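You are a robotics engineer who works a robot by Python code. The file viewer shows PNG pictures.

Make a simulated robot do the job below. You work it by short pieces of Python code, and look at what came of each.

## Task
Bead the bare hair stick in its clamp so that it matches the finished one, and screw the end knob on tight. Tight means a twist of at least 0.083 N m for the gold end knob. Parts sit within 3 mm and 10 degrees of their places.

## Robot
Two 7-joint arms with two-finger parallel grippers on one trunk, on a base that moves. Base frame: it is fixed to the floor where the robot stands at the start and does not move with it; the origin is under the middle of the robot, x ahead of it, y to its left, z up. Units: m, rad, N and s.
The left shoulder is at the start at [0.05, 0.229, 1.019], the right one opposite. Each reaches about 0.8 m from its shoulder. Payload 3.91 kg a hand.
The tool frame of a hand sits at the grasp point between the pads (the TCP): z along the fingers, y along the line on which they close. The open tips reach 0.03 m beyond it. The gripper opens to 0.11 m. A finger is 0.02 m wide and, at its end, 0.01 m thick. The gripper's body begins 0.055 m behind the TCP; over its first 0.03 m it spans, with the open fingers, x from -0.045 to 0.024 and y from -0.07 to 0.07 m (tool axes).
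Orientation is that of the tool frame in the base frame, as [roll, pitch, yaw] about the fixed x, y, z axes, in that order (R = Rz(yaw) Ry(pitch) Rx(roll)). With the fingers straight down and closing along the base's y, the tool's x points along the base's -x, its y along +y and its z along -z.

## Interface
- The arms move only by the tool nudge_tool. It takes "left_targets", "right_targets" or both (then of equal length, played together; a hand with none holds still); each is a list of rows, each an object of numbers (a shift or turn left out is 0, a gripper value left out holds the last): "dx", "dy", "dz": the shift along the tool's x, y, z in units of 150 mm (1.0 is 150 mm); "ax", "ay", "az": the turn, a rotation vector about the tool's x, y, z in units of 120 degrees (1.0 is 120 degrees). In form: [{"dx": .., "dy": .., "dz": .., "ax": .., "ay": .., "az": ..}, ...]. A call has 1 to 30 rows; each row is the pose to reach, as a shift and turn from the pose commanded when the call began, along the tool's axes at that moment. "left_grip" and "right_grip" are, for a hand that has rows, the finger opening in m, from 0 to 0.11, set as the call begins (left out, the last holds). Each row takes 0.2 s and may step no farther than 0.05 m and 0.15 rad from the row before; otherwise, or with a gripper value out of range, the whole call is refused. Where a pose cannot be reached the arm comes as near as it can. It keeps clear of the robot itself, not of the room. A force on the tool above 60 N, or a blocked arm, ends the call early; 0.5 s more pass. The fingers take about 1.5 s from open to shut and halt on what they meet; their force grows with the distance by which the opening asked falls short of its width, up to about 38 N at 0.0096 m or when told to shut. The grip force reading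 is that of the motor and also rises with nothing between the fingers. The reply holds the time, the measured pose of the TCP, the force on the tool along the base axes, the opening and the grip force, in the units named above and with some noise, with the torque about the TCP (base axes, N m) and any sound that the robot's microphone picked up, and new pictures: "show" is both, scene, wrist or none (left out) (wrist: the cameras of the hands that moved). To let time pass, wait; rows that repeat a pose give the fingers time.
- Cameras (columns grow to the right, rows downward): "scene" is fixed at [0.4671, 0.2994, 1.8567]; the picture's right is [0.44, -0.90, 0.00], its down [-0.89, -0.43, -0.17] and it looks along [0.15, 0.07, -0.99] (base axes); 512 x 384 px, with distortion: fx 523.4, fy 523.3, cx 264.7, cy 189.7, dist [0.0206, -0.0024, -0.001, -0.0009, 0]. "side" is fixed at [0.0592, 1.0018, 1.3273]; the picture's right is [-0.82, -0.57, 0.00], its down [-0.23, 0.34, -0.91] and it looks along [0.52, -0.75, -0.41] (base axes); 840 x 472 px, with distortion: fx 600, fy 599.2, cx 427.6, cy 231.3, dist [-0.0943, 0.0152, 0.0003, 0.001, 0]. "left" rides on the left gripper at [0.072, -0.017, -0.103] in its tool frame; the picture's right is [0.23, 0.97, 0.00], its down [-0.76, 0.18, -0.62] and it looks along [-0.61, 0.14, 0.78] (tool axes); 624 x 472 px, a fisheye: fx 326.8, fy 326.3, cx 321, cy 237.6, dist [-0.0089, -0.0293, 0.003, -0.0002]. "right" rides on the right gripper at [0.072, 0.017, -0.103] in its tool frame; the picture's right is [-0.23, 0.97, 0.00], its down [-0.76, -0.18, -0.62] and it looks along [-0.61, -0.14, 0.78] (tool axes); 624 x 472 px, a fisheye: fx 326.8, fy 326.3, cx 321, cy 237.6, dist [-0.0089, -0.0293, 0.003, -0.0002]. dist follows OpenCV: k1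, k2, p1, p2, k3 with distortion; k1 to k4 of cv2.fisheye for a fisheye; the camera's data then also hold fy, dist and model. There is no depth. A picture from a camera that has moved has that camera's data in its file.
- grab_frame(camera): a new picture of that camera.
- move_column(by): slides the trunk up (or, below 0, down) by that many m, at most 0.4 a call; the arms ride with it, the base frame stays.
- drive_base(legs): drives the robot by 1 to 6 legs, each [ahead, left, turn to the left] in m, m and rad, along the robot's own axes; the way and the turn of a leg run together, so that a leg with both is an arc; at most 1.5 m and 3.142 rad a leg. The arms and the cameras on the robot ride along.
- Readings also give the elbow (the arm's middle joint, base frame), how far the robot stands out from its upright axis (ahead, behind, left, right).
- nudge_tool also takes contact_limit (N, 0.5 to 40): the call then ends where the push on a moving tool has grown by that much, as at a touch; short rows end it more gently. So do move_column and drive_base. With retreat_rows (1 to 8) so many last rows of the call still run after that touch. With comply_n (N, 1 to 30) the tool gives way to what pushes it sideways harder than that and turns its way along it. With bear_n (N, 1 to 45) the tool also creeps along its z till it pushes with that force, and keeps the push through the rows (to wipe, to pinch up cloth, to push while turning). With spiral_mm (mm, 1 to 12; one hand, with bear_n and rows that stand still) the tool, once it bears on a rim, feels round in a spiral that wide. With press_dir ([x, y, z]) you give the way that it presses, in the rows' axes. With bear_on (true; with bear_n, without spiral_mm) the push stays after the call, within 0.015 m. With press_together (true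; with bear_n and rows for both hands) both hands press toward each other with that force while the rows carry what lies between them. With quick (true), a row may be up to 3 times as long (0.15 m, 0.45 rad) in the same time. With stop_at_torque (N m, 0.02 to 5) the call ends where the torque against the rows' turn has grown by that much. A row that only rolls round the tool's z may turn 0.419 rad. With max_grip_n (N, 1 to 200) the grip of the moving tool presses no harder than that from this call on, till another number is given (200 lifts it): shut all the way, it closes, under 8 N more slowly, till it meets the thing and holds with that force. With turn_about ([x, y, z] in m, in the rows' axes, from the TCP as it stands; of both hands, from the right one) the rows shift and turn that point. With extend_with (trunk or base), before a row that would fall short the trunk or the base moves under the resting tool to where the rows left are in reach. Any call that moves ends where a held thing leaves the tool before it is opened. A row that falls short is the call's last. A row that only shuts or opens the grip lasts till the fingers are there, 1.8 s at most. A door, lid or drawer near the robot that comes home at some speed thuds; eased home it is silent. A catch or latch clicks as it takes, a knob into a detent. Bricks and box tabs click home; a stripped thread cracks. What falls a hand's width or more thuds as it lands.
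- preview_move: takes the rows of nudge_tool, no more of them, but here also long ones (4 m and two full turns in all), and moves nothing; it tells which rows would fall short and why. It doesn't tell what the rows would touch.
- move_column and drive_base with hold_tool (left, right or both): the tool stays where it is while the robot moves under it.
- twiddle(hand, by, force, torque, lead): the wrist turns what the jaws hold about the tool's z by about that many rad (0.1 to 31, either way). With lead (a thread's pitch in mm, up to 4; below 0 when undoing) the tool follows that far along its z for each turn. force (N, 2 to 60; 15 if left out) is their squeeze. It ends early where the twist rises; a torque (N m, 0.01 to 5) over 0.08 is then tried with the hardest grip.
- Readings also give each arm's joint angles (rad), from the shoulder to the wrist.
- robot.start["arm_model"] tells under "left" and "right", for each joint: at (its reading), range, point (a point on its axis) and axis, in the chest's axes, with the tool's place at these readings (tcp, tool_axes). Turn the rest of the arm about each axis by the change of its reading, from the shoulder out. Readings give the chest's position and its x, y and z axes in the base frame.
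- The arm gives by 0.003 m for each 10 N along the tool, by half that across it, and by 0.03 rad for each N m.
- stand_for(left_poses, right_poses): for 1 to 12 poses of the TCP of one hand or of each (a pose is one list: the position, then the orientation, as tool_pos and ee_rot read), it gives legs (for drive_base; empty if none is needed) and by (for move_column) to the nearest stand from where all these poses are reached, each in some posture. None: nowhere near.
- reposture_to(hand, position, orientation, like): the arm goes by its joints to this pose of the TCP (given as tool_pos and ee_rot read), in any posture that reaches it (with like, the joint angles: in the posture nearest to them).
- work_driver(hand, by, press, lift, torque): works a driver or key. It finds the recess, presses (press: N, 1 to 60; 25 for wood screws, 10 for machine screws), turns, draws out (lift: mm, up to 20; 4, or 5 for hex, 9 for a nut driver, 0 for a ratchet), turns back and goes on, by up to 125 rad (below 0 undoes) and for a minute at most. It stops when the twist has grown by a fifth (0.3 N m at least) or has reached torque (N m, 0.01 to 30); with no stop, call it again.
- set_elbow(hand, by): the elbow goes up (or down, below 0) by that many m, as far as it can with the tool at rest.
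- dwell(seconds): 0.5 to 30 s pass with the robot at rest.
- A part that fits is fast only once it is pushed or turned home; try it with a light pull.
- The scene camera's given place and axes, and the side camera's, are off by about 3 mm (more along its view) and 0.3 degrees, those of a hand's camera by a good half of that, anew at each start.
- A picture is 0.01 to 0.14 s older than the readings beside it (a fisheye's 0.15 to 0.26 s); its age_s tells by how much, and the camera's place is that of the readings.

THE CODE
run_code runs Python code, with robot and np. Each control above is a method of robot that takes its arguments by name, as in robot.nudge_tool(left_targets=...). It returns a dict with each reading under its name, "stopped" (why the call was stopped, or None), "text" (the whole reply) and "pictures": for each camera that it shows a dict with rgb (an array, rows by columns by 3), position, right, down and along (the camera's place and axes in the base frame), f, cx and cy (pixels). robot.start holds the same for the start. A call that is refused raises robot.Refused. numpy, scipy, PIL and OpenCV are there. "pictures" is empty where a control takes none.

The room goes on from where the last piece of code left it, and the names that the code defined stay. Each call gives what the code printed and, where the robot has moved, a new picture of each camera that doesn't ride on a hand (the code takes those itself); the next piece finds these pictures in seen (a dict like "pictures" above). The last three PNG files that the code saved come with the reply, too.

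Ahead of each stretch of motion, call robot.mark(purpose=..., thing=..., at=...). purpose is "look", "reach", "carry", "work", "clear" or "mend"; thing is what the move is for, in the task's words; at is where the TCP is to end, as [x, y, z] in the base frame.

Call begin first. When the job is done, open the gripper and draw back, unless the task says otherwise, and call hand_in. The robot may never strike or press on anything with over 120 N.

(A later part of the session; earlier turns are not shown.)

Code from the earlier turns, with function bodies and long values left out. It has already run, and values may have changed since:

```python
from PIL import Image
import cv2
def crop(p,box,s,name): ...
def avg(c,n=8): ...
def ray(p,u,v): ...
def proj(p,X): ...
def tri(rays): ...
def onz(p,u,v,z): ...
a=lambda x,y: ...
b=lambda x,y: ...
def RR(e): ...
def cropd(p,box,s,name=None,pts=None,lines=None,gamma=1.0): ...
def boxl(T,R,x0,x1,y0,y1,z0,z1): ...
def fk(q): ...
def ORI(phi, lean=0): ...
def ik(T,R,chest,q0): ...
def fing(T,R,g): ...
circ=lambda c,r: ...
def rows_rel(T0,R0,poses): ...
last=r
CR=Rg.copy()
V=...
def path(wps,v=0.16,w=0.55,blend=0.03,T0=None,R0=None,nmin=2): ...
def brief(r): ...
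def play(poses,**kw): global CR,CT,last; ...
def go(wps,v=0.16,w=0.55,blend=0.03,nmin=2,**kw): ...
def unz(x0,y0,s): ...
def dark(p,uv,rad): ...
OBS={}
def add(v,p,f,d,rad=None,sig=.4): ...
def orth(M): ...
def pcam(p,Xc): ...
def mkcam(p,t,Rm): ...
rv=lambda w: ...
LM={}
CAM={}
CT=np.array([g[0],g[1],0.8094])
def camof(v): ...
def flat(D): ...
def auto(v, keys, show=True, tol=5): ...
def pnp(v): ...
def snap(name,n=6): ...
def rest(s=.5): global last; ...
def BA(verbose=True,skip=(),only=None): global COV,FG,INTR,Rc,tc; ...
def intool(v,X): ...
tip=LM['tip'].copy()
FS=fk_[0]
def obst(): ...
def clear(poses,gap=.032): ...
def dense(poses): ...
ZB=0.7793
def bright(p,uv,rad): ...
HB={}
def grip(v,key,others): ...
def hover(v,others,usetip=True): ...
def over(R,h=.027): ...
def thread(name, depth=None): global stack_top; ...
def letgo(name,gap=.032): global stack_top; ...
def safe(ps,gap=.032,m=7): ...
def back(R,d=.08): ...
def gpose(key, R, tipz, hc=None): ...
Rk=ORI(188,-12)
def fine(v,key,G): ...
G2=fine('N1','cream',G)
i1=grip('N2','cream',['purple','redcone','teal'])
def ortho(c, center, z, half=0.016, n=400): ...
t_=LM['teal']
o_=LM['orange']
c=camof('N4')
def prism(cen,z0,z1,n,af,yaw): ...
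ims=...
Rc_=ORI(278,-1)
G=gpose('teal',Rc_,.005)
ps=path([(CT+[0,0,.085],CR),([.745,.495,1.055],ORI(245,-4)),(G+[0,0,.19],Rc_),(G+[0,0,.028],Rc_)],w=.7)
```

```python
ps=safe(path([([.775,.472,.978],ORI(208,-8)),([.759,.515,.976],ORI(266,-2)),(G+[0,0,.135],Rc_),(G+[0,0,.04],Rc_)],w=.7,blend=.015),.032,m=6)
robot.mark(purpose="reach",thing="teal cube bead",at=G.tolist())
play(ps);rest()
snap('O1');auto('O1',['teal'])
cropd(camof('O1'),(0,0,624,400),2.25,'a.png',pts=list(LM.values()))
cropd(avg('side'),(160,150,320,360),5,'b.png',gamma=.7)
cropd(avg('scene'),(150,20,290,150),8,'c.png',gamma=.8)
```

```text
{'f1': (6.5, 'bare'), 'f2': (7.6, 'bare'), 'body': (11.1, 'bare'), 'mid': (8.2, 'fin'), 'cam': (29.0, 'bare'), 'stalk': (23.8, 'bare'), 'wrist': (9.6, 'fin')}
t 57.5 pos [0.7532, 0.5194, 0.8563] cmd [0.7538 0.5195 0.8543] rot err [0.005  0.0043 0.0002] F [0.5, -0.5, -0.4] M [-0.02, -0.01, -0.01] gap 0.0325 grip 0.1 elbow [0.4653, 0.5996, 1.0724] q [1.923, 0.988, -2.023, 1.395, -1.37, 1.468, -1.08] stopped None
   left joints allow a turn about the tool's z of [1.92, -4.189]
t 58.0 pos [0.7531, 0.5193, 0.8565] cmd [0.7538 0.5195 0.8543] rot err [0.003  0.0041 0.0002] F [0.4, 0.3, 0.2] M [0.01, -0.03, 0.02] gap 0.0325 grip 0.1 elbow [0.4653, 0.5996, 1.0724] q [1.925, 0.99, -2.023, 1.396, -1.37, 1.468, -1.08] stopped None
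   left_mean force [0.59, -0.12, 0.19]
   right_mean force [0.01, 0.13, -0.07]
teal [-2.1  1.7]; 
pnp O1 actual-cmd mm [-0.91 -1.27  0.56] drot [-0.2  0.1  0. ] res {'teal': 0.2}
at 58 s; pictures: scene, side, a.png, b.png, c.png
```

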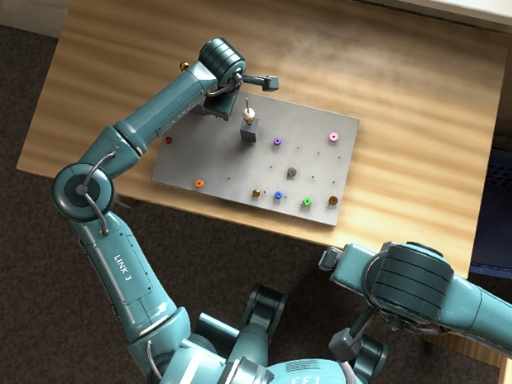

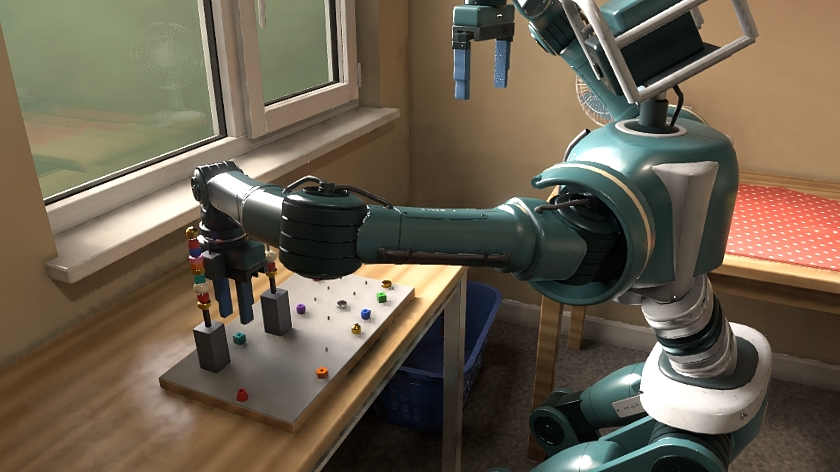

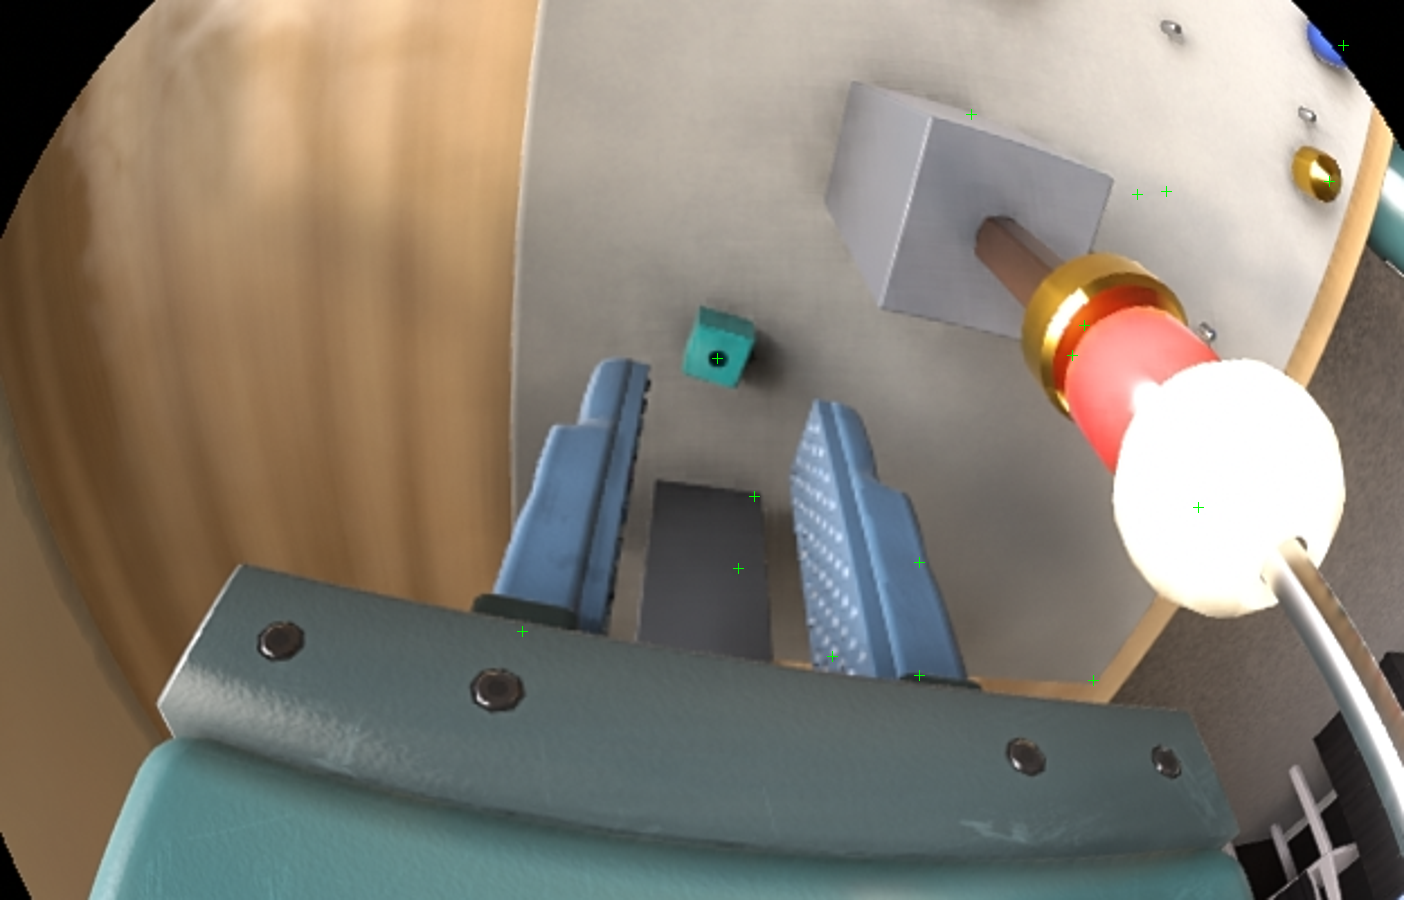

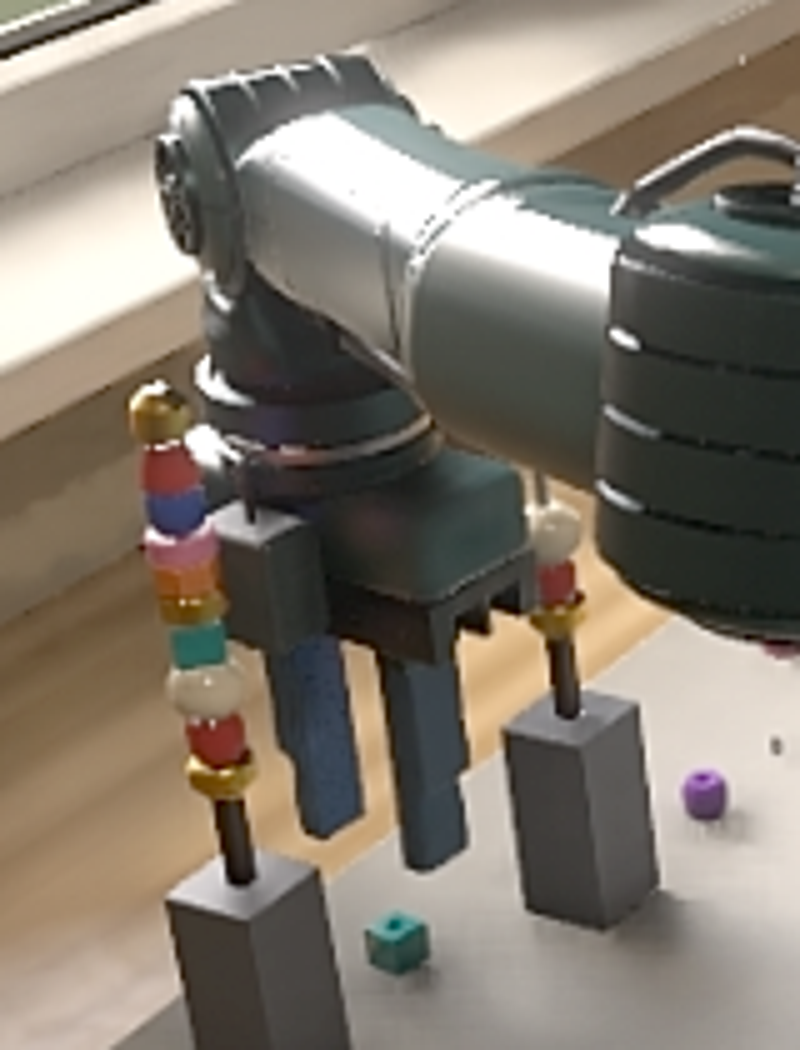

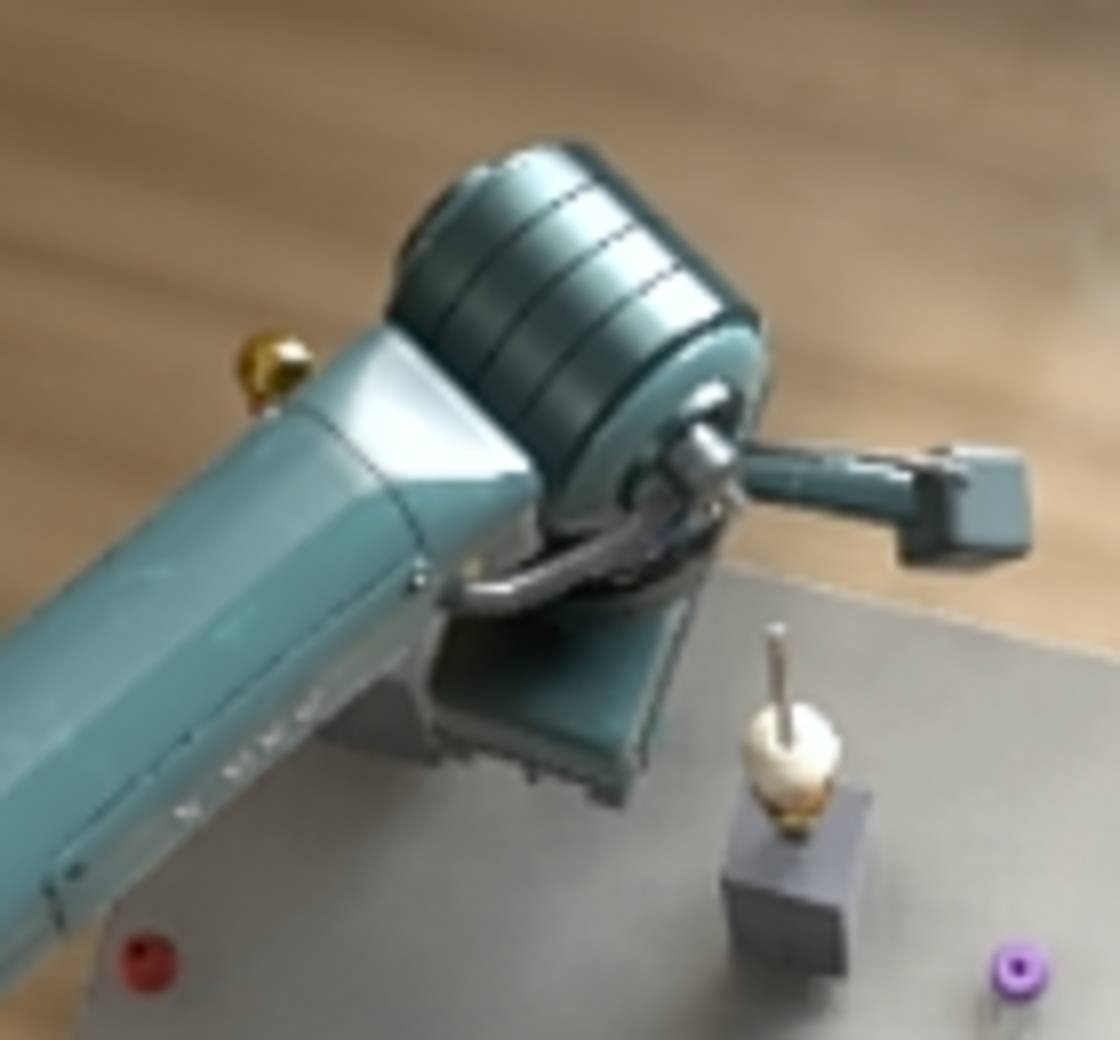

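```python
add('N4',None,unz(200,40,3),dict(cA1=(331,138),cA2=(474,180),cA4=(293,262),cA0=(349,42),cB0=(703,258),cB1=(659,332)),None,.5)
add('M1',None,unz(0,0,2.25),dict(cA1=(107,481),cA2=(213,513),cA5=(348,353),cA6=(349,451),cB0=(645,517)),None,.6)
add('N1',None,unz(0,0,2.25),dict(cA1=(30,474),cA2=(103,489),cA3=(150,572),cA5=(233,304),cA6=(258,386),cB0=(531,416)),None,.6)
add('L8',None,unz(160,0,4),dict(cA1=(605,326),cA2=(731,358),cA4=(570,446),cA3=(697,473),cB0=(964,492),cB1=(928,576)),None,.5)
add('O1',None,unz(0,0,2.25),dict(cA4=(931,118),cA1=(1113,178),cA3=(880,308),cA6=(825,202),cB1=(655,480),cB0=(761,491),bc1=(1097,681)),None,.8)
for v in ('N1','N3','N4','O1'): V[v]['sg']=.8
BA()
for v in V:
    if 'CT' in V[v] and 'Tb' in V[v] and 'Tm' in V[v]: print(v,((V[v]['Tb']-V[v]['CT'])*1e3).round(1),((V[v]['Tb']-V[v]['Tm'])*1e3).round(1))
print(LM['tip']-tip)
```

```text
cost 136.38295532070674 331 mount [ 1.21 -0.31  0.39 -0.71  2.78 -0.33] sd [0.27 0.18 0.48 1.32 1.42 1.29] finger [0.0097 0.0296 0.0009] intr [ 0.0061 -0.005  -0.1793] fixed [-0.2  0.1  0.7 -2.8 -0.9 -3.1 -1.2  0.5  0.2  0.2  1.8  0.6]
L1 rms 0.29 [('redcone', array([0.1, 1. ]))] [-0.69 -0.52 -0.17 -0.47  0.96 -0.56]
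L2 rms 0.43 [('knob', array([-0.2,  1.3]))] [ 0.2   0.38 -0.55 -0.51  0.13  1.78]
L3 rms 0.18 [] [ 0.85  0.56 -0.26 -0.16 -0.29 -0.7 ]
L4 rms 0.32 [('bc1', array([0.6, 1.3]))] [-0.56  0.27 -0.4   0.61  0.27 -0.06]
L5 rms 0.12 [] [-0.21  0.49 -0.02  0.31  0.27 -0.06]
L6 rms 0.07 [] [ 0.02  0.08  0.25 -0.01  0.05  0.44]
L7 rms 0.09 [] [-0.38 -0.76  1.17 -0.05 -0.14 -0.15]
L8 rms 0.22 [] [-2.53 -1.37 -0.13 -0.05  0.15 -0.3 ]
L9 rms 0.06 [] [ 0.18  0.1   0.06  0.57 -0.02 -0.08]
M1 rms 0.19 [] [ 0.21  0.25 -0.11  0.23  0.09 -0.3 ]
M2 rms 0.07 [] [ 0.09 -0.44  0.27 -0.28 -0.11 -0.04]
M3 rms 0.11 [] [ 0.4   0.04  0.34  0.18 -0.44  0.19]
N1 rms 0.39 [] [ 0.05 -0.9  -0.15 -0.02 -0.21  0.33]
N2 rms 0.08 [] [-0.29 -0.49 -0.1  -0.2  -0.13  0.23]
N3 rms 0.1 [] [ 0.07  0.39 -0.14  0.28 -0.2  -0.45]
N4 rms 0.18 [] [-0.13  0.45 -0.02  0.08 -0.03 -0.15]
O1 rms 0.58 [] [-0.36 -0.43 -1.13 -0.13  0.01 -0.3 ]
scene rms 0.16 [] 
side rms 0.24 [] 
bc1 [0.5497 0.6019 0.7783] [0.43 0.55 0.63]
bc2 [0.6307 0.2145 0.7787] [0.82 0.84 1.04]
bc3 [0.8616 0.2623 0.7787] [1.12 0.88 1.03]
bc4 [0.7794 0.6516 0.7793] [1.14 0.78 0.94]
blue [0.6366 0.3477 0.7931] [0.36 0.31 0.79]
cA0 [0.7196 0.44   0.7798] [0.59 0.31 0.78]
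cA1 [0.7191 0.4402 0.849 ] [0.35 0.27 0.53]
cA2 [0.7131 0.4706 0.8486] [0.4  0.27 0.58]
cA3 [0.743  0.4773 0.849 ] [0.41 0.34 0.59]
cA4 [0.7499 0.4466 0.8498] [0.38 0.32 0.75]
cA5 [0.7123 0.4706 0.7803] [1.32 0.9  1.77]
cA6 [0.7431 0.477  0.7795] [0.47 0.39 0.7 ]
cB0 [0.7241 0.5634 0.7805] [0.43 0.34 0.63]
cB1 [0.7543 0.5705 0.7783] [0.51 0.82 1.36]
cB3 [0.7181 0.594  0.7793] [0.9  0.98 1.14]
collar [0.7315 0.4584 0.8828] [0.36 0.24 0.89]
cream [0.6805 0.6049 0.7973] [0.35 0.3  0.56]
gold1 [0.6663 0.4292 0.7876] [0.4  0.26 0.75]
gold2 [0.6758 0.2402 0.7875] [0.65 0.57 0.76]
green [0.6496 0.2882 0.7934] [0.39 0.4  0.67]
knob [0.6205 0.3907 0.7932] [0.46 0.26 2.17]
orange [0.5869 0.506  0.7894] [0.29 0.29 0.56]
pink [0.8006 0.2956 0.7866] [0.48 0.37 0.66]
purple [0.7389 0.3985 0.7933] [0.34 0.25 0.53]
redbarrel [0.6725 0.5606 0.7933] [0.31 0.28 0.52]
redcone [0.6425 0.6081 0.7924] [0.31 0.3  0.53]
silver [0.6943 0.3433 0.7867] [1.06 0.59 1.58]
teal [0.754  0.5201 0.7936] [0.31 0.25 0.5 ]
tip [0.7315 0.4584 0.9974] [0.36 0.24 0.67]
L2 [ 0.3  0.4 -0.3] [ 0.   0.3 -0.9]
L3 [ 0.4  0.6 -0.7] [1.4 0.6 0.5]
L4 [-0.1  0.4 -0.3] [-1.2  0.1 -0.6]
L6 [-0.3  0.4  0.2] [ 0.5 -0.5  0.3]
L7 [-3.6 -2.3 -4.7] [-2.9 -2.3 -5.1]
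L8 [-2.5 -1.9  0. ] [-2.6 -0.4 -0.4]
L9 [ 0.1 -0.4  0.2] [ 0.3  1.1 -0.1]
M1 [-0.   0.1  0. ] [ 0.7  0.6 -0.4]
M2 [-0.4 -0.1  0.2] [ 1.  -1.1  0.5]
M3 [ 0.3 -0.2 -0. ] [0.6 0.5 1. ]
N1 [ 0.2 -1.  -0.1] [-0.2 -0.6 -0.2]
N2 [-0.2 -0.7 -0.1] [-0.5 -0.  -0.2]
N3 [0.1 0.6 0.3] [-0.1 -0.  -1. ]
N4 [-0.4 -0.   0.4] [ 0.4  1.3 -0.8]
O1 [-0.6 -0.5 -0.4] [ 0.1 -0.3 -2.6]
[ 0.0002  0.0002 -0.0003]
at 58 s; pictures: none, as the robot has not moved
```

```python
tip=LM['tip'].copy()
G=gpose('teal',Rc_,.005);G2=fine('O1','teal',G)
r=go([(G2+[0,0,.02],Rc_),(G2,Rc_)],v=.025,blend=.005,left_grip=.026,contact_limit=4)
if not r['stopped']:
    def grip(v,key,others,off=None):
        play([(CT,CR)],left_grip=0.0,max_grip_n=18)
        p=snap(v)
        if off is not None: V[v]['T']=CT+off
        if others: auto(v,others)
        else: V[v]['Tb'],V[v]['Rb']=V[v]['T'],V[v]['R']
        c=camof(v);g=LM[key]
        u=dark(p,proj(c,g),4.8);top=onz(c,*u,g[2]);print('hole px',u,'moved mm',(top-g)*1e3)
        HB.update(key=key,u=u,top=intool(v,top),bot=intool(v,np.array([top[0],top[1],ZB])),h=g[2]-ZB);print(HB)
        return cropd(c,(270,140,370,240),6,pts=[top],gamma=.8)
    i1=grip('O2','teal',[],V['O1']['Tb']-V['O1']['CT'])
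    if .011<last['left_finger_gap']<.0155:
        robot.mark(purpose="carry",thing="teal cube bead",at=[float(tip[0]),float(tip[1]),0.96])
        Rt=ORI(236,-1);OFF=np.array([.0002,.0002,0]);H=over(Rt)
        play(safe(path([([CT[0],CT[1],.975],Rc_),([.748,.505,1.06],ORI(258,-1)),(H,Rt)],blend=.02),.014,6))
        i2=hover('O3',['purple','redcone'])
        Image.fromarray(np.hstack([i1,i2])).save('a.png')
        cropd(camof('O3'),(0,0,624,400),2.25,'b.png',pts=list(LM.values()))
```

```text
fine mm [0.4931 0.3272 0.3554]
t 60.3 pos [0.7536, 0.5196, 0.8156] cmd [0.7547 0.5204 0.8147] rot err [0.003  0.0041 0.0002] F [-0.3, 0.8, 0.8] M [0.04, 0.01, 0.0] gap 0.0254 grip 0.3 elbow [0.4746, 0.5964, 1.0592] q [1.845, 0.988, -2.032, 1.391, -1.395, 1.388, -1.08] stopped None
   left joints allow a turn about the tool's z of [1.92, -4.189]
t 61.7 pos [0.7536, 0.5195, 0.8154] cmd [0.7547 0.5204 0.8147] rot err [0.003  0.0041 0.0002] F [0.5, 0.7, -0.1] M [-0.04, 0.0, 0.0] gap 0.0135 grip 18.7 elbow [0.4746, 0.5964, 1.0592] q [1.845, 0.988, -2.032, 1.391, -1.396, 1.386, -1.08] stopped None
   left_mean force [0.13, 0.11, -0.02]
   right_mean force [-0.08, 0.01, 0.09]
   left joints allow a turn about the tool's z of [1.92, -4.189]
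hole px [320.4235 195.9303] moved mm [ 0.3118 -0.4163  0.    ]
{'key': 'teal', 'u': array([320.4235, 195.9303]), 'top': array([ 0.0006, -0.0003,  0.0207]), 'bot': array([ 0.0009, -0.0003,  0.035 ]), 'h': np.float64(0.014253421831399882), 'corr': array([ 0.0003, -0.001 , -0.0273])}
{'f1': (31.4, 'clamp'), 'f2': (31.8, 'bare'), 'body': (21.4, 'bare'), 'mid': (7.5, 'fin'), 'cam': (20.7, 'bare'), 'stalk': (16.0, 'bare'), 'wrist': (9.0, 'fin')}
t 65.0 pos [0.7319, 0.4588, 1.0603] cmd [0.7316 0.4591 1.0594] rot err [ 0.0033 -0.0015 -0.0018] F [-0.1, -0.1, 0.0] M [0.02, -0.02, 0.01] gap 0.0134 grip 18.7 elbow [0.467, 0.5696, 1.1463] q [2.213, 0.843, -1.827, 1.318, -1.236, 1.897, -1.696] stopped None
   left joints allow a turn about the tool's z of [1.222, -4.887]
t 65.5 pos [0.7321, 0.459, 1.0598] cmd [0.7316 0.4591 1.0594] rot err [ 0.0009 -0.0014 -0.0018] F [0.4, 0.1, -0.1] M [0.03, -0.04, 0.0] gap 0.0134 grip 18.0 elbow [0.467, 0.5696, 1.1463] q [2.213, 0.843, -1.827, 1.318, -1.237, 1.895, -1.695] stopped None
   left_mean force [0.09, -0.04, -0.15]
   right_mean force [-0.18, 0.13, -0.16]
purple [-0.5  0.6]; redcone [-1.1  0.1]; 
pnp O3 actual-cmd mm [-0.49 -0.19  0.38] drot [-0.   0.7  0.3] res {'purple': 0.2, 'redcone': 0.4}
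tip px off [-2.3641  0.7283]
hole px change [ 0.1063 -0.5994]
bottom to tip mm [  0.2642  -0.039  -27.384 ] top-bot [-0.0238  0.0574 14.2533]
at 65 s; pictures: scene, side, a.png, b.png
```

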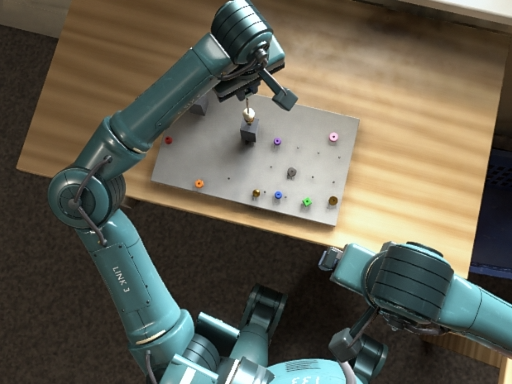

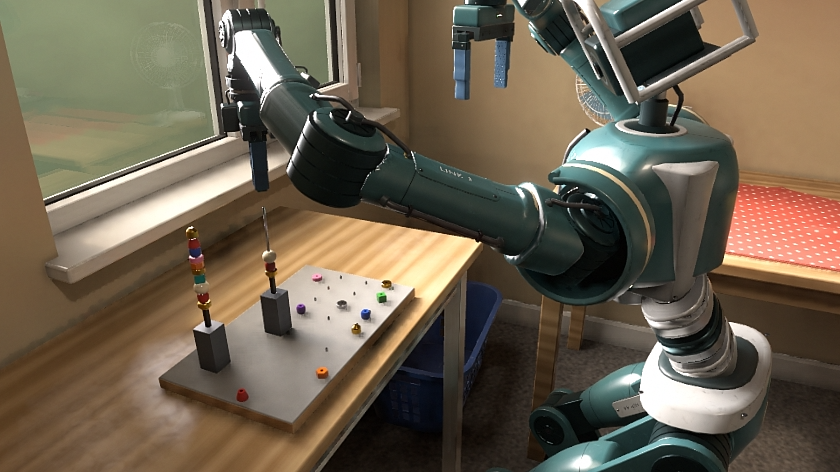

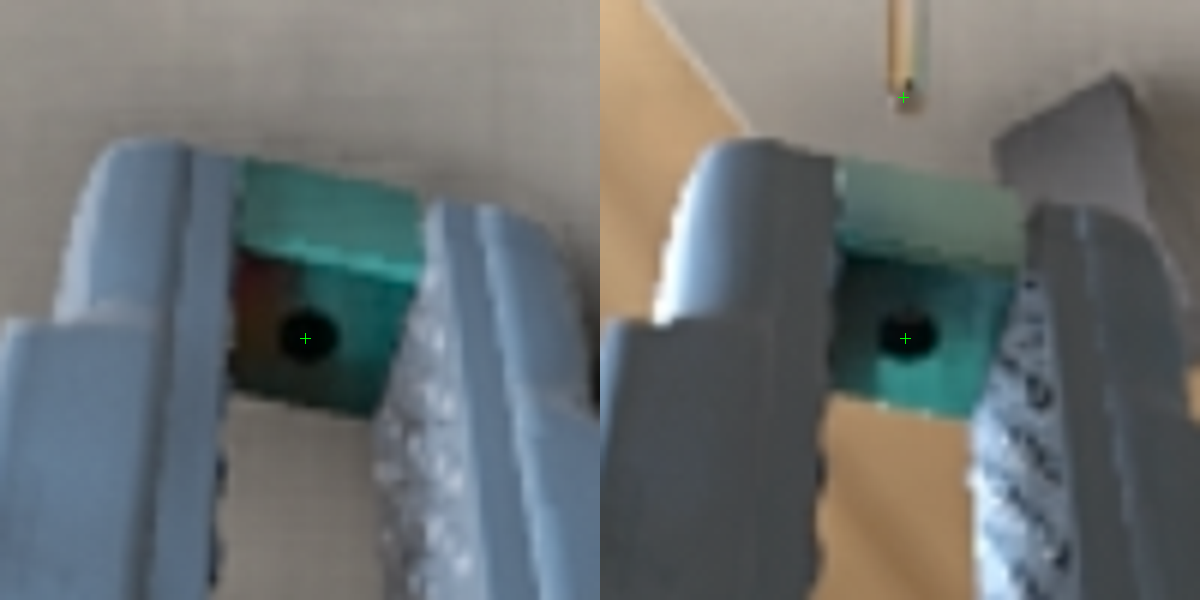

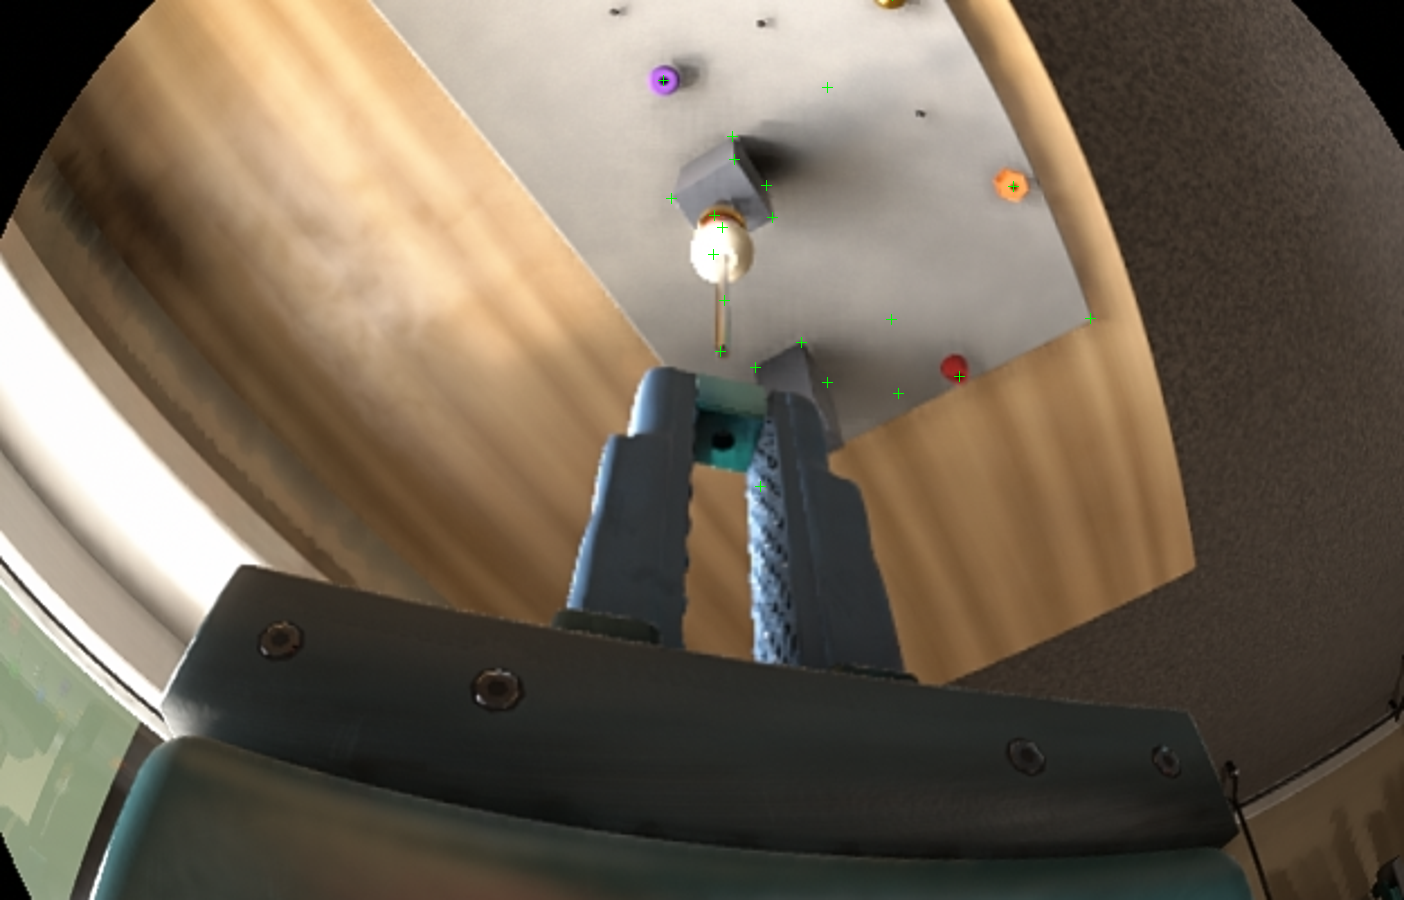

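```python
auto('O3',['orange'])
c=camof('O3')
i1=cropd(c,(305,135,340,170),20,pts=[tip,tip-[0,0,.02]],gamma=1.3);i2=cropd(c,(303,178,338,213),20,pts=[V['O3']['Tb']+V['O3']['Rb']@HB['top']],gamma=.5)
Image.fromarray(np.hstack([i1,i2])).save('a.png')
print(c['rgb'][146:152,313:330].mean((0,2)).round(),proj(c,tip))
```

```text
orange [-0.2  0.2]; 
pnp O3 actual-cmd mm [-0.57 -0.24  0.48] drot [-0.1  0.8  0.4] res {'purple': 0.2, 'redcone': 0.3, 'orange': 0.2}
[132. 132. 131. 134. 128.  94. 120. 141. 138. 119. 112. 114. 128. 130.
 129. 130. 132.] [320.0354 155.904 ]
at 65 s; pictures: a.png
```

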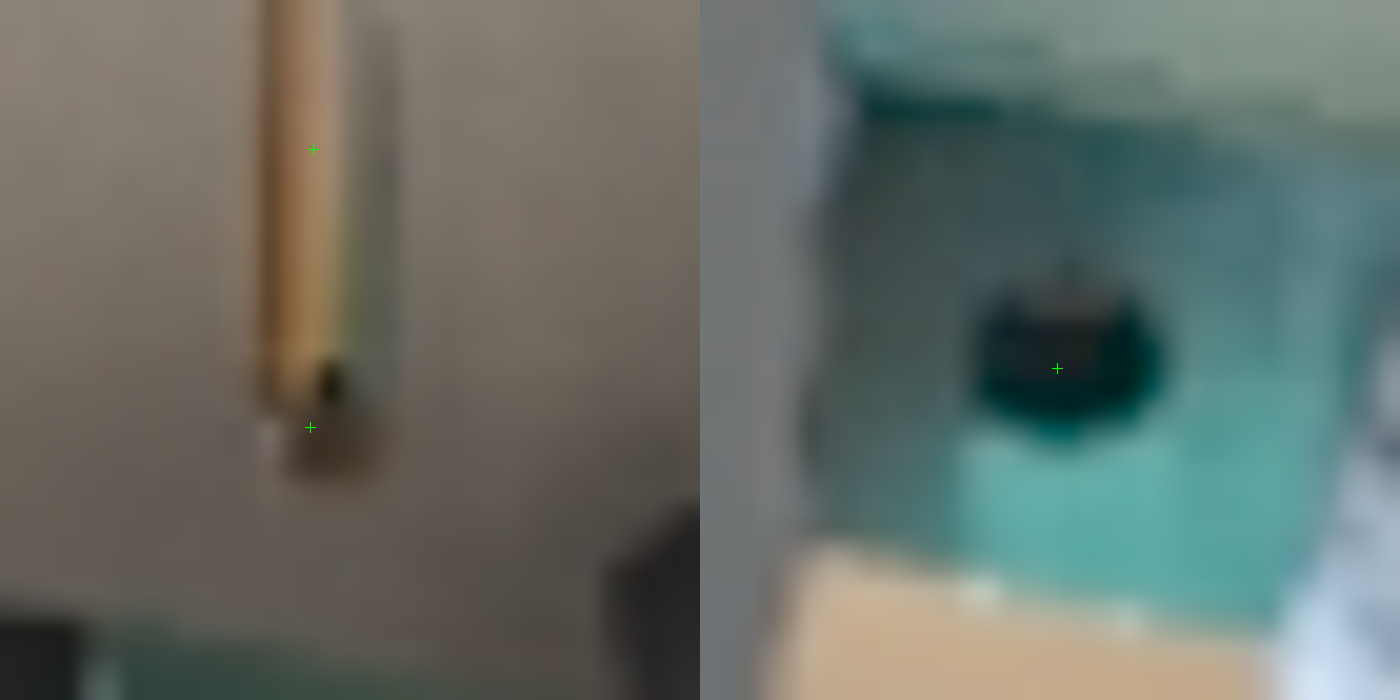

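```python
def direct(v,utip,uhole):
    c=camof(v);top=V[v]['Tb']+V[v]['Rb']@HB['top'];bot=V[v]['Tb']+V[v]['Rb']@HB['bot']
    HB['corr']=onz(c,*utip,tip[2])-(onz(c,*uhole,top[2])+bot-top);print('corr mm',HB['corr']*1e3)
direct('O3',(320.9,156.4),(320.8,195.6))
# pegs near the next beads
PG={}
for k,obs in {'g2':[('L2',unz(60,0,2.5)(154,164)),('L1',unz(160,60,4)(151,270))],'blue':[('L5',unz(0,0,2.25)(321,125)),('L2',unz(60,0,2.5)(383,189))],'knob':[('L5',unz(0,0,2.25)(546,153)),('L2',unz(60,0,2.5)(516,215))]}.items():
    PG[k]=np.mean([onz(CAM[v],*u,.7855) for v,u in obs],0);d=PG[k]-LM['gold2' if k=='g2' else k];print(k,PG[k],np.hypot(*d[:2]),np.degrees(np.arctan2(d[1],d[0])))
if thread("teal cube bead"):
    letgo("teal cube bead",.032)
    R_=ORI(200);G=gpose('gold2',R_,.0012)
    ps=safe(path([(back(CR,.075),CR),(G+[0.003,.03,.085],R_),(G+[0,0,.025],R_)]))
    robot.mark(purpose="reach",thing="second gold disc bead",at=G.tolist())
    play(ps);rest()
    snap('P1');auto('P1',['green','blue','purple','gold2','pink'])
    cropd(camof('P1'),(0,0,624,400),2.25,'a.png',pts=list(LM.values()))
```

```text
corr mm [  0.2332   0.5635 -27.482 ]
g2 [0.6581 0.2448 0.7855] 0.018297455519144332 165.33646256666063
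blue [0.64   0.3326 0.7855] 0.015406342831279663 -77.36203691555868
knob [0.6307 0.3763 0.7855] 0.017647710077251175 -54.48009275750974
t 70.5 pos [0.7322, 0.4582, 0.9605] cmd [0.7318 0.4596 0.9603] rot err [ 0.0004 -0.0022  0.0012] F [0.3, -0.7, -0.3] M [0.02, -0.03, 0.04] gap 0.0134 grip 18.3 elbow [0.4637, 0.5898, 1.1103] q [2.08, 0.949, -1.887, 1.513, -1.307, 1.693, -1.634] stopped None
   left joints allow a turn about the tool's z of [1.396, -4.712]
t 71.3 pos [0.7321, 0.4583, 0.9605] cmd [0.7318 0.4596 0.9603] rot err [ 0.0004 -0.0022  0.0012] F [0.8, 0.0, 1.4] M [-0.03, 0.02, 0.0] gap 0.0315 grip 0.0 elbow [0.4637, 0.5898, 1.1103] q [2.08, 0.949, -1.887, 1.513, -1.307, 1.693, -1.634] stopped None
   left_mean force [-0.04, 0.05, 0.11]
   right_mean force [0.1, -0.12, 0.07]
   left joints allow a turn about the tool's z of [1.396, -4.712]
{'f1': (5.4, 'bare'), 'f2': (4.6, 'bare'), 'body': (17.3, 'bare'), 'mid': (17.3, 'bare'), 'cam': (77.1, 'bare'), 'stalk': (73.3, 'bare'), 'wrist': (67.3, 'bare')}
Traceback (most recent call last):
  File "code34", line 13, in <module>
    ps=safe(path([(back(CR,.075),CR),(G+[0.003,.03,.085],R_),(G+[0,0,.025],R_)]))
  File "code26", line 18, in safe
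    c=clear(dense([(CT,CR)]+ps),gap);print(c);assert min(x[0] for x in c.values())>m,'too near'
                                                     ^^^^^^^^^^^^^^^^^^^^^^^^^^^^^^^
AssertionError: too near
at 71 s; pictures: scene, side
```

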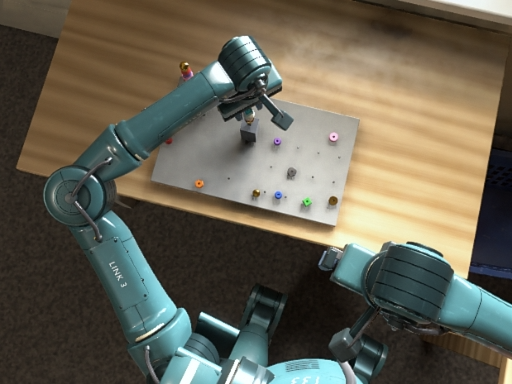

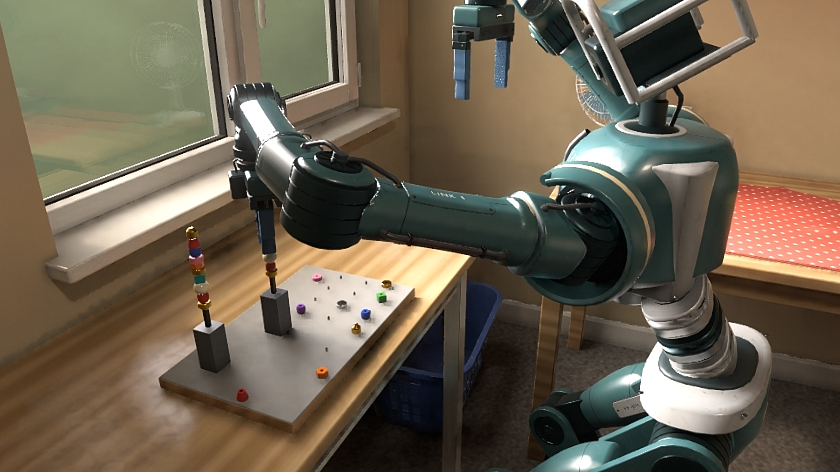

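```python
def safe(ps,gap=.032,m=7):
    c=clear(dense([(CT,CR)]+ps),gap);print(c);assert all(x[0]>(3.5 if k[0]=='f' else m) for k,x in c.items()),'too near'
    pv=robot.preview_move(left_targets=rows_rel(CT,CR,ps))['text'];assert 'every row' in pv,pv
    return ps
cropd(avg('left'),(200,40,560,340),3,'c.png')
R_=ORI(190);G=gpose('gold2',R_,.0012)
ps=safe(path([(back(CR,.075),CR),(G+[0.003,.03,.085],R_),(G+[0,0,.025],R_)]))
robot.mark(purpose="reach",thing="second gold disc bead",at=G.tolist())
play(ps);rest()
snap('P1');auto('P1',['green','blue','purple','gold2'])
cropd(camof('P1'),(0,0,624,400),2.25,'a.png',pts=list(LM.values()))
```

```text
{'f1': (5.4, 'bare'), 'f2': (4.6, 'bare'), 'body': (17.3, 'bare'), 'mid': (17.3, 'bare'), 'cam': (77.1, 'bare'), 'stalk': (73.3, 'bare'), 'wrist': (67.3, 'bare')}
t 74.6 pos [0.6753, 0.2405, 0.8366] cmd [0.6759 0.2406 0.8355] rot err [0.0019 0.0044 0.0021] F [-0.6, 0.6, 0.5] M [-0.02, 0.0, -0.01] gap 0.0315 grip 0.1 elbow [0.5518, 0.5095, 1.0891] q [1.838, 0.59, -1.88, 1.841, -1.391, 1.367, -1.77] stopped None
   left joints allow a turn about the tool's z of [1.222, -5.061]
t 75.1 pos [0.6753, 0.2407, 0.8368] cmd [0.6759 0.2406 0.8355] rot err [0.0019 0.0044 0.0021] F [-0.4, 0.2, 0.6] M [-0.01, 0.0, -0.01] gap 0.0315 grip 0.1 elbow [0.5525, 0.5079, 1.0812] q [1.838, 0.592, -1.878, 1.841, -1.391, 1.367, -1.77] stopped None
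   left_mean force [-0.03, 0.31, -0.04]
   right_mean force [0.09, 0.05, 0.13]
green [ 0.3 -0.2]; blue [0.7 0.4]; purple [-0.7 -3. ]; gold2 [0.1 0.3]; 
pnp P1 actual-cmd mm [-0.22 -0.09  0.45] drot [ 0.5 -0.6  0.3] res {'green': 0.3, 'blue': 0.7, 'purple': 3.1, 'gold2': 0.3}
at 75 s; pictures: scene, side, c.png, a.png
```

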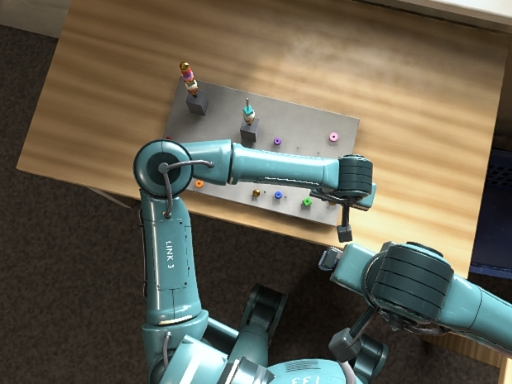

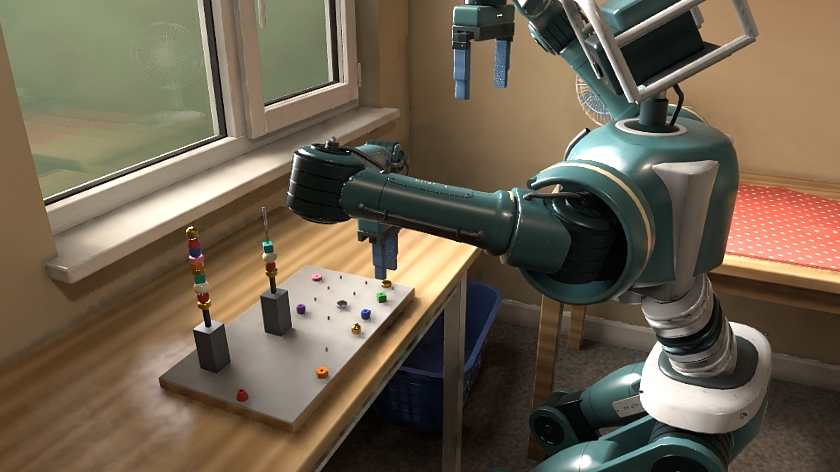

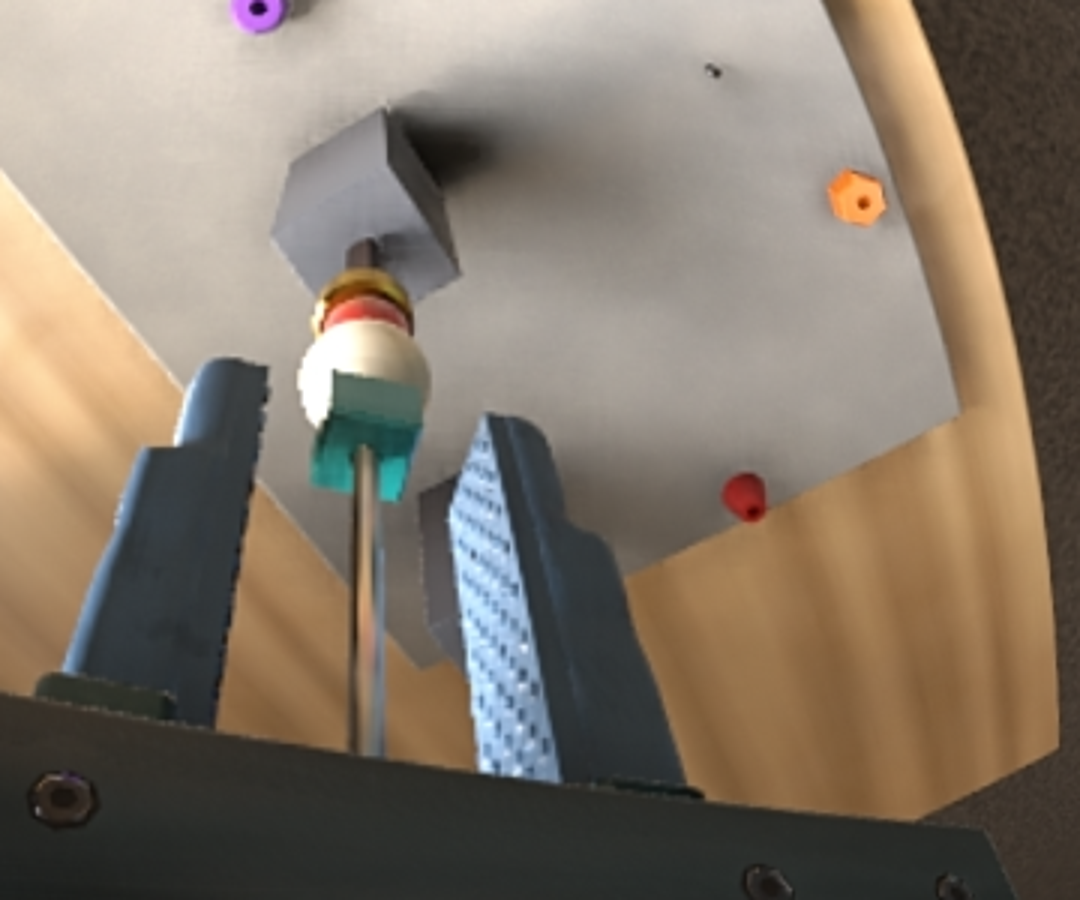

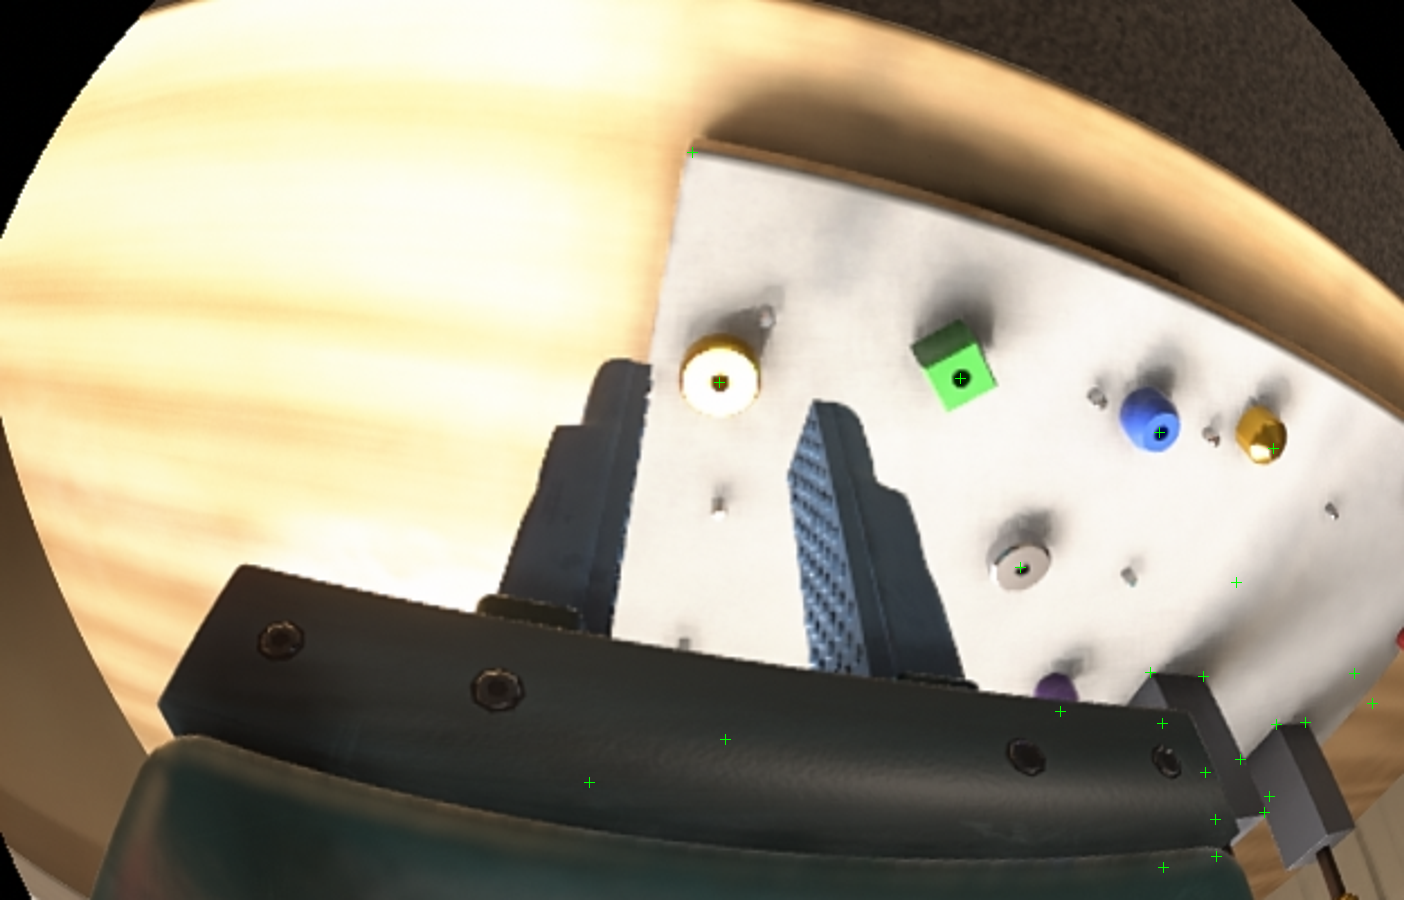

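```python
OBS.pop(('P1','purple'));pnp('P1')
G2=fine('P1','gold2',G)
go([(G2+[0,0,.012],R_),(G2,R_)],v=.06,blend=.005,left_grip=.028)
i1=grip('P2','gold2',['green','blue'])
if last['left_finger_gap']>.015:
    robot.mark(purpose="carry",thing="second gold disc bead",at=[float(tip[0]),float(tip[1]),0.971])
    Rt=ORI(195);H=over(Rt)
    play(safe(path([(CT+[0,0,.05],R_),([.71,.40,1.055],Rt),(H,Rt)]),.018))
    i2=hover('P3',['orange','purple','pink','redcone'])
    Image.fromarray(np.hstack([i1,i2])).save('a.png')
```

```text
pnp P1 actual-cmd mm [-0.09  0.04  0.04] drot [-0.2 -0.1 -0.1] res {'green': 0.3, 'blue': 0.3, 'gold2': 0.1}
fine mm [ 0.0703 -0.4233 -0.0358]
t 76.3 pos [0.6767, 0.2397, 0.8114] cmd [0.676  0.2402 0.8105] rot err [0.0019 0.0044 0.0021] F [0.2, 0.9, -0.1] M [0.02, -0.01, -0.02] gap 0.0285 grip 0.1 elbow [0.555, 0.506, 1.0697] q [1.791, 0.586, -1.902, 1.84, -1.442, 1.326, -1.761] stopped None
   left joints allow a turn about the tool's z of [1.222, -4.887]
t 77.4 pos [0.6767, 0.2397, 0.8114] cmd [0.676  0.2402 0.8105] rot err [0.0019 0.0044 0.0021] F [-0.7, 0.1, -0.3] M [0.01, -0.02, 0.0] gap 0.0181 grip 17.9 elbow [0.555, 0.506, 1.0697] q [1.791, 0.586, -1.902, 1.838, -1.442, 1.326, -1.761] stopped None
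   left_mean force [0.33, 0.08, 0.13]
   right_mean force [0.13, 0.25, 0.21]
   left joints allow a turn about the tool's z of [1.222, -4.887]
green [-1.  -0.2]; blue [-0.3  0.7]; 
pnp P2 actual-cmd mm [0.09 0.31 0.14] drot [-0.3 -0.1  0.2] res {'green': 0.4, 'blue': 0.5}
hole px [320.7698 194.2656] moved mm [0.0243 0.2722 0.    ]
{'key': 'gold2', 'u': array([320.7698, 194.2656]), 'top': array([ 0.0001, -0.    ,  0.0231]), 'bot': array([ 0.0001, -0.    ,  0.0313]), 'h': np.float64(0.00824986292137364), 'corr': array([ 0.0002,  0.0006, -0.0275])}
{'f1': (27.5, 'bare'), 'f2': (29.0, 'bare'), 'body': (64.4, 'bare'), 'mid': (86.6, 'bare'), 'cam': (157.3, 'bare'), 'stalk': (161.6, 'bare'), 'wrist': (116.4, 'bare')}
t 80.7 pos [0.7313, 0.4593, 1.0559] cmd [0.7318 0.4587 1.0557] rot err [ 0.003  -0.0013 -0.0012] F [-0.4, -1.0, -0.5] M [0.04, 0.0, -0.01] gap 0.0181 grip 18.2 elbow [0.475, 0.5695, 1.1379] q [2.176, 0.85, -1.782, 1.314, -1.25, 1.911, -2.405] stopped None
   left joints allow a turn about the tool's z of [0.524, -5.585]
t 81.2 pos [0.7311, 0.4589, 1.0561] cmd [0.7318 0.4587 1.0557] rot err [ 0.003  -0.0013 -0.0012] F [0.0, -0.2, 0.6] M [0.01, -0.01, -0.02] gap 0.0181 grip 17.9 elbow [0.475, 0.5695, 1.1379] q [2.176, 0.85, -1.782, 1.314, -1.25, 1.911, -2.403] stopped None
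   left_mean force [0.19, 0.24, 0.04]
   right_mean force [0.37, 0.17, -0.15]
orange [0.1 0.2]; purple [ 0.2 -0.3]; pink [-0.1 -0.3]; redcone [0.1 0.6]; 
pnp P3 actual-cmd mm [-0.22  0.02  0.11] drot [-0.1 -0.   1. ] res {'orange': 0.1, 'purple': 0.3, 'pink': 0.2, 'redcone': 0.4}
tip px off [-0.0748  0.1592]
pnp P3 actual-cmd mm [-0.29  0.03  0.06] drot [-0.1 -0.2  1. ] res {'orange': 0.1, 'purple': 0.3, 'pink': 0.2, 'redcone': 0.4, 'tip': 0.0}
hole px change [-0.0518  0.1636]
bottom to tip mm [  0.0457  -0.3184 -27.0591] top-bot [-0.0485 -0.0142  8.2497]
at 81 s; pictures: scene, side, a.png
```

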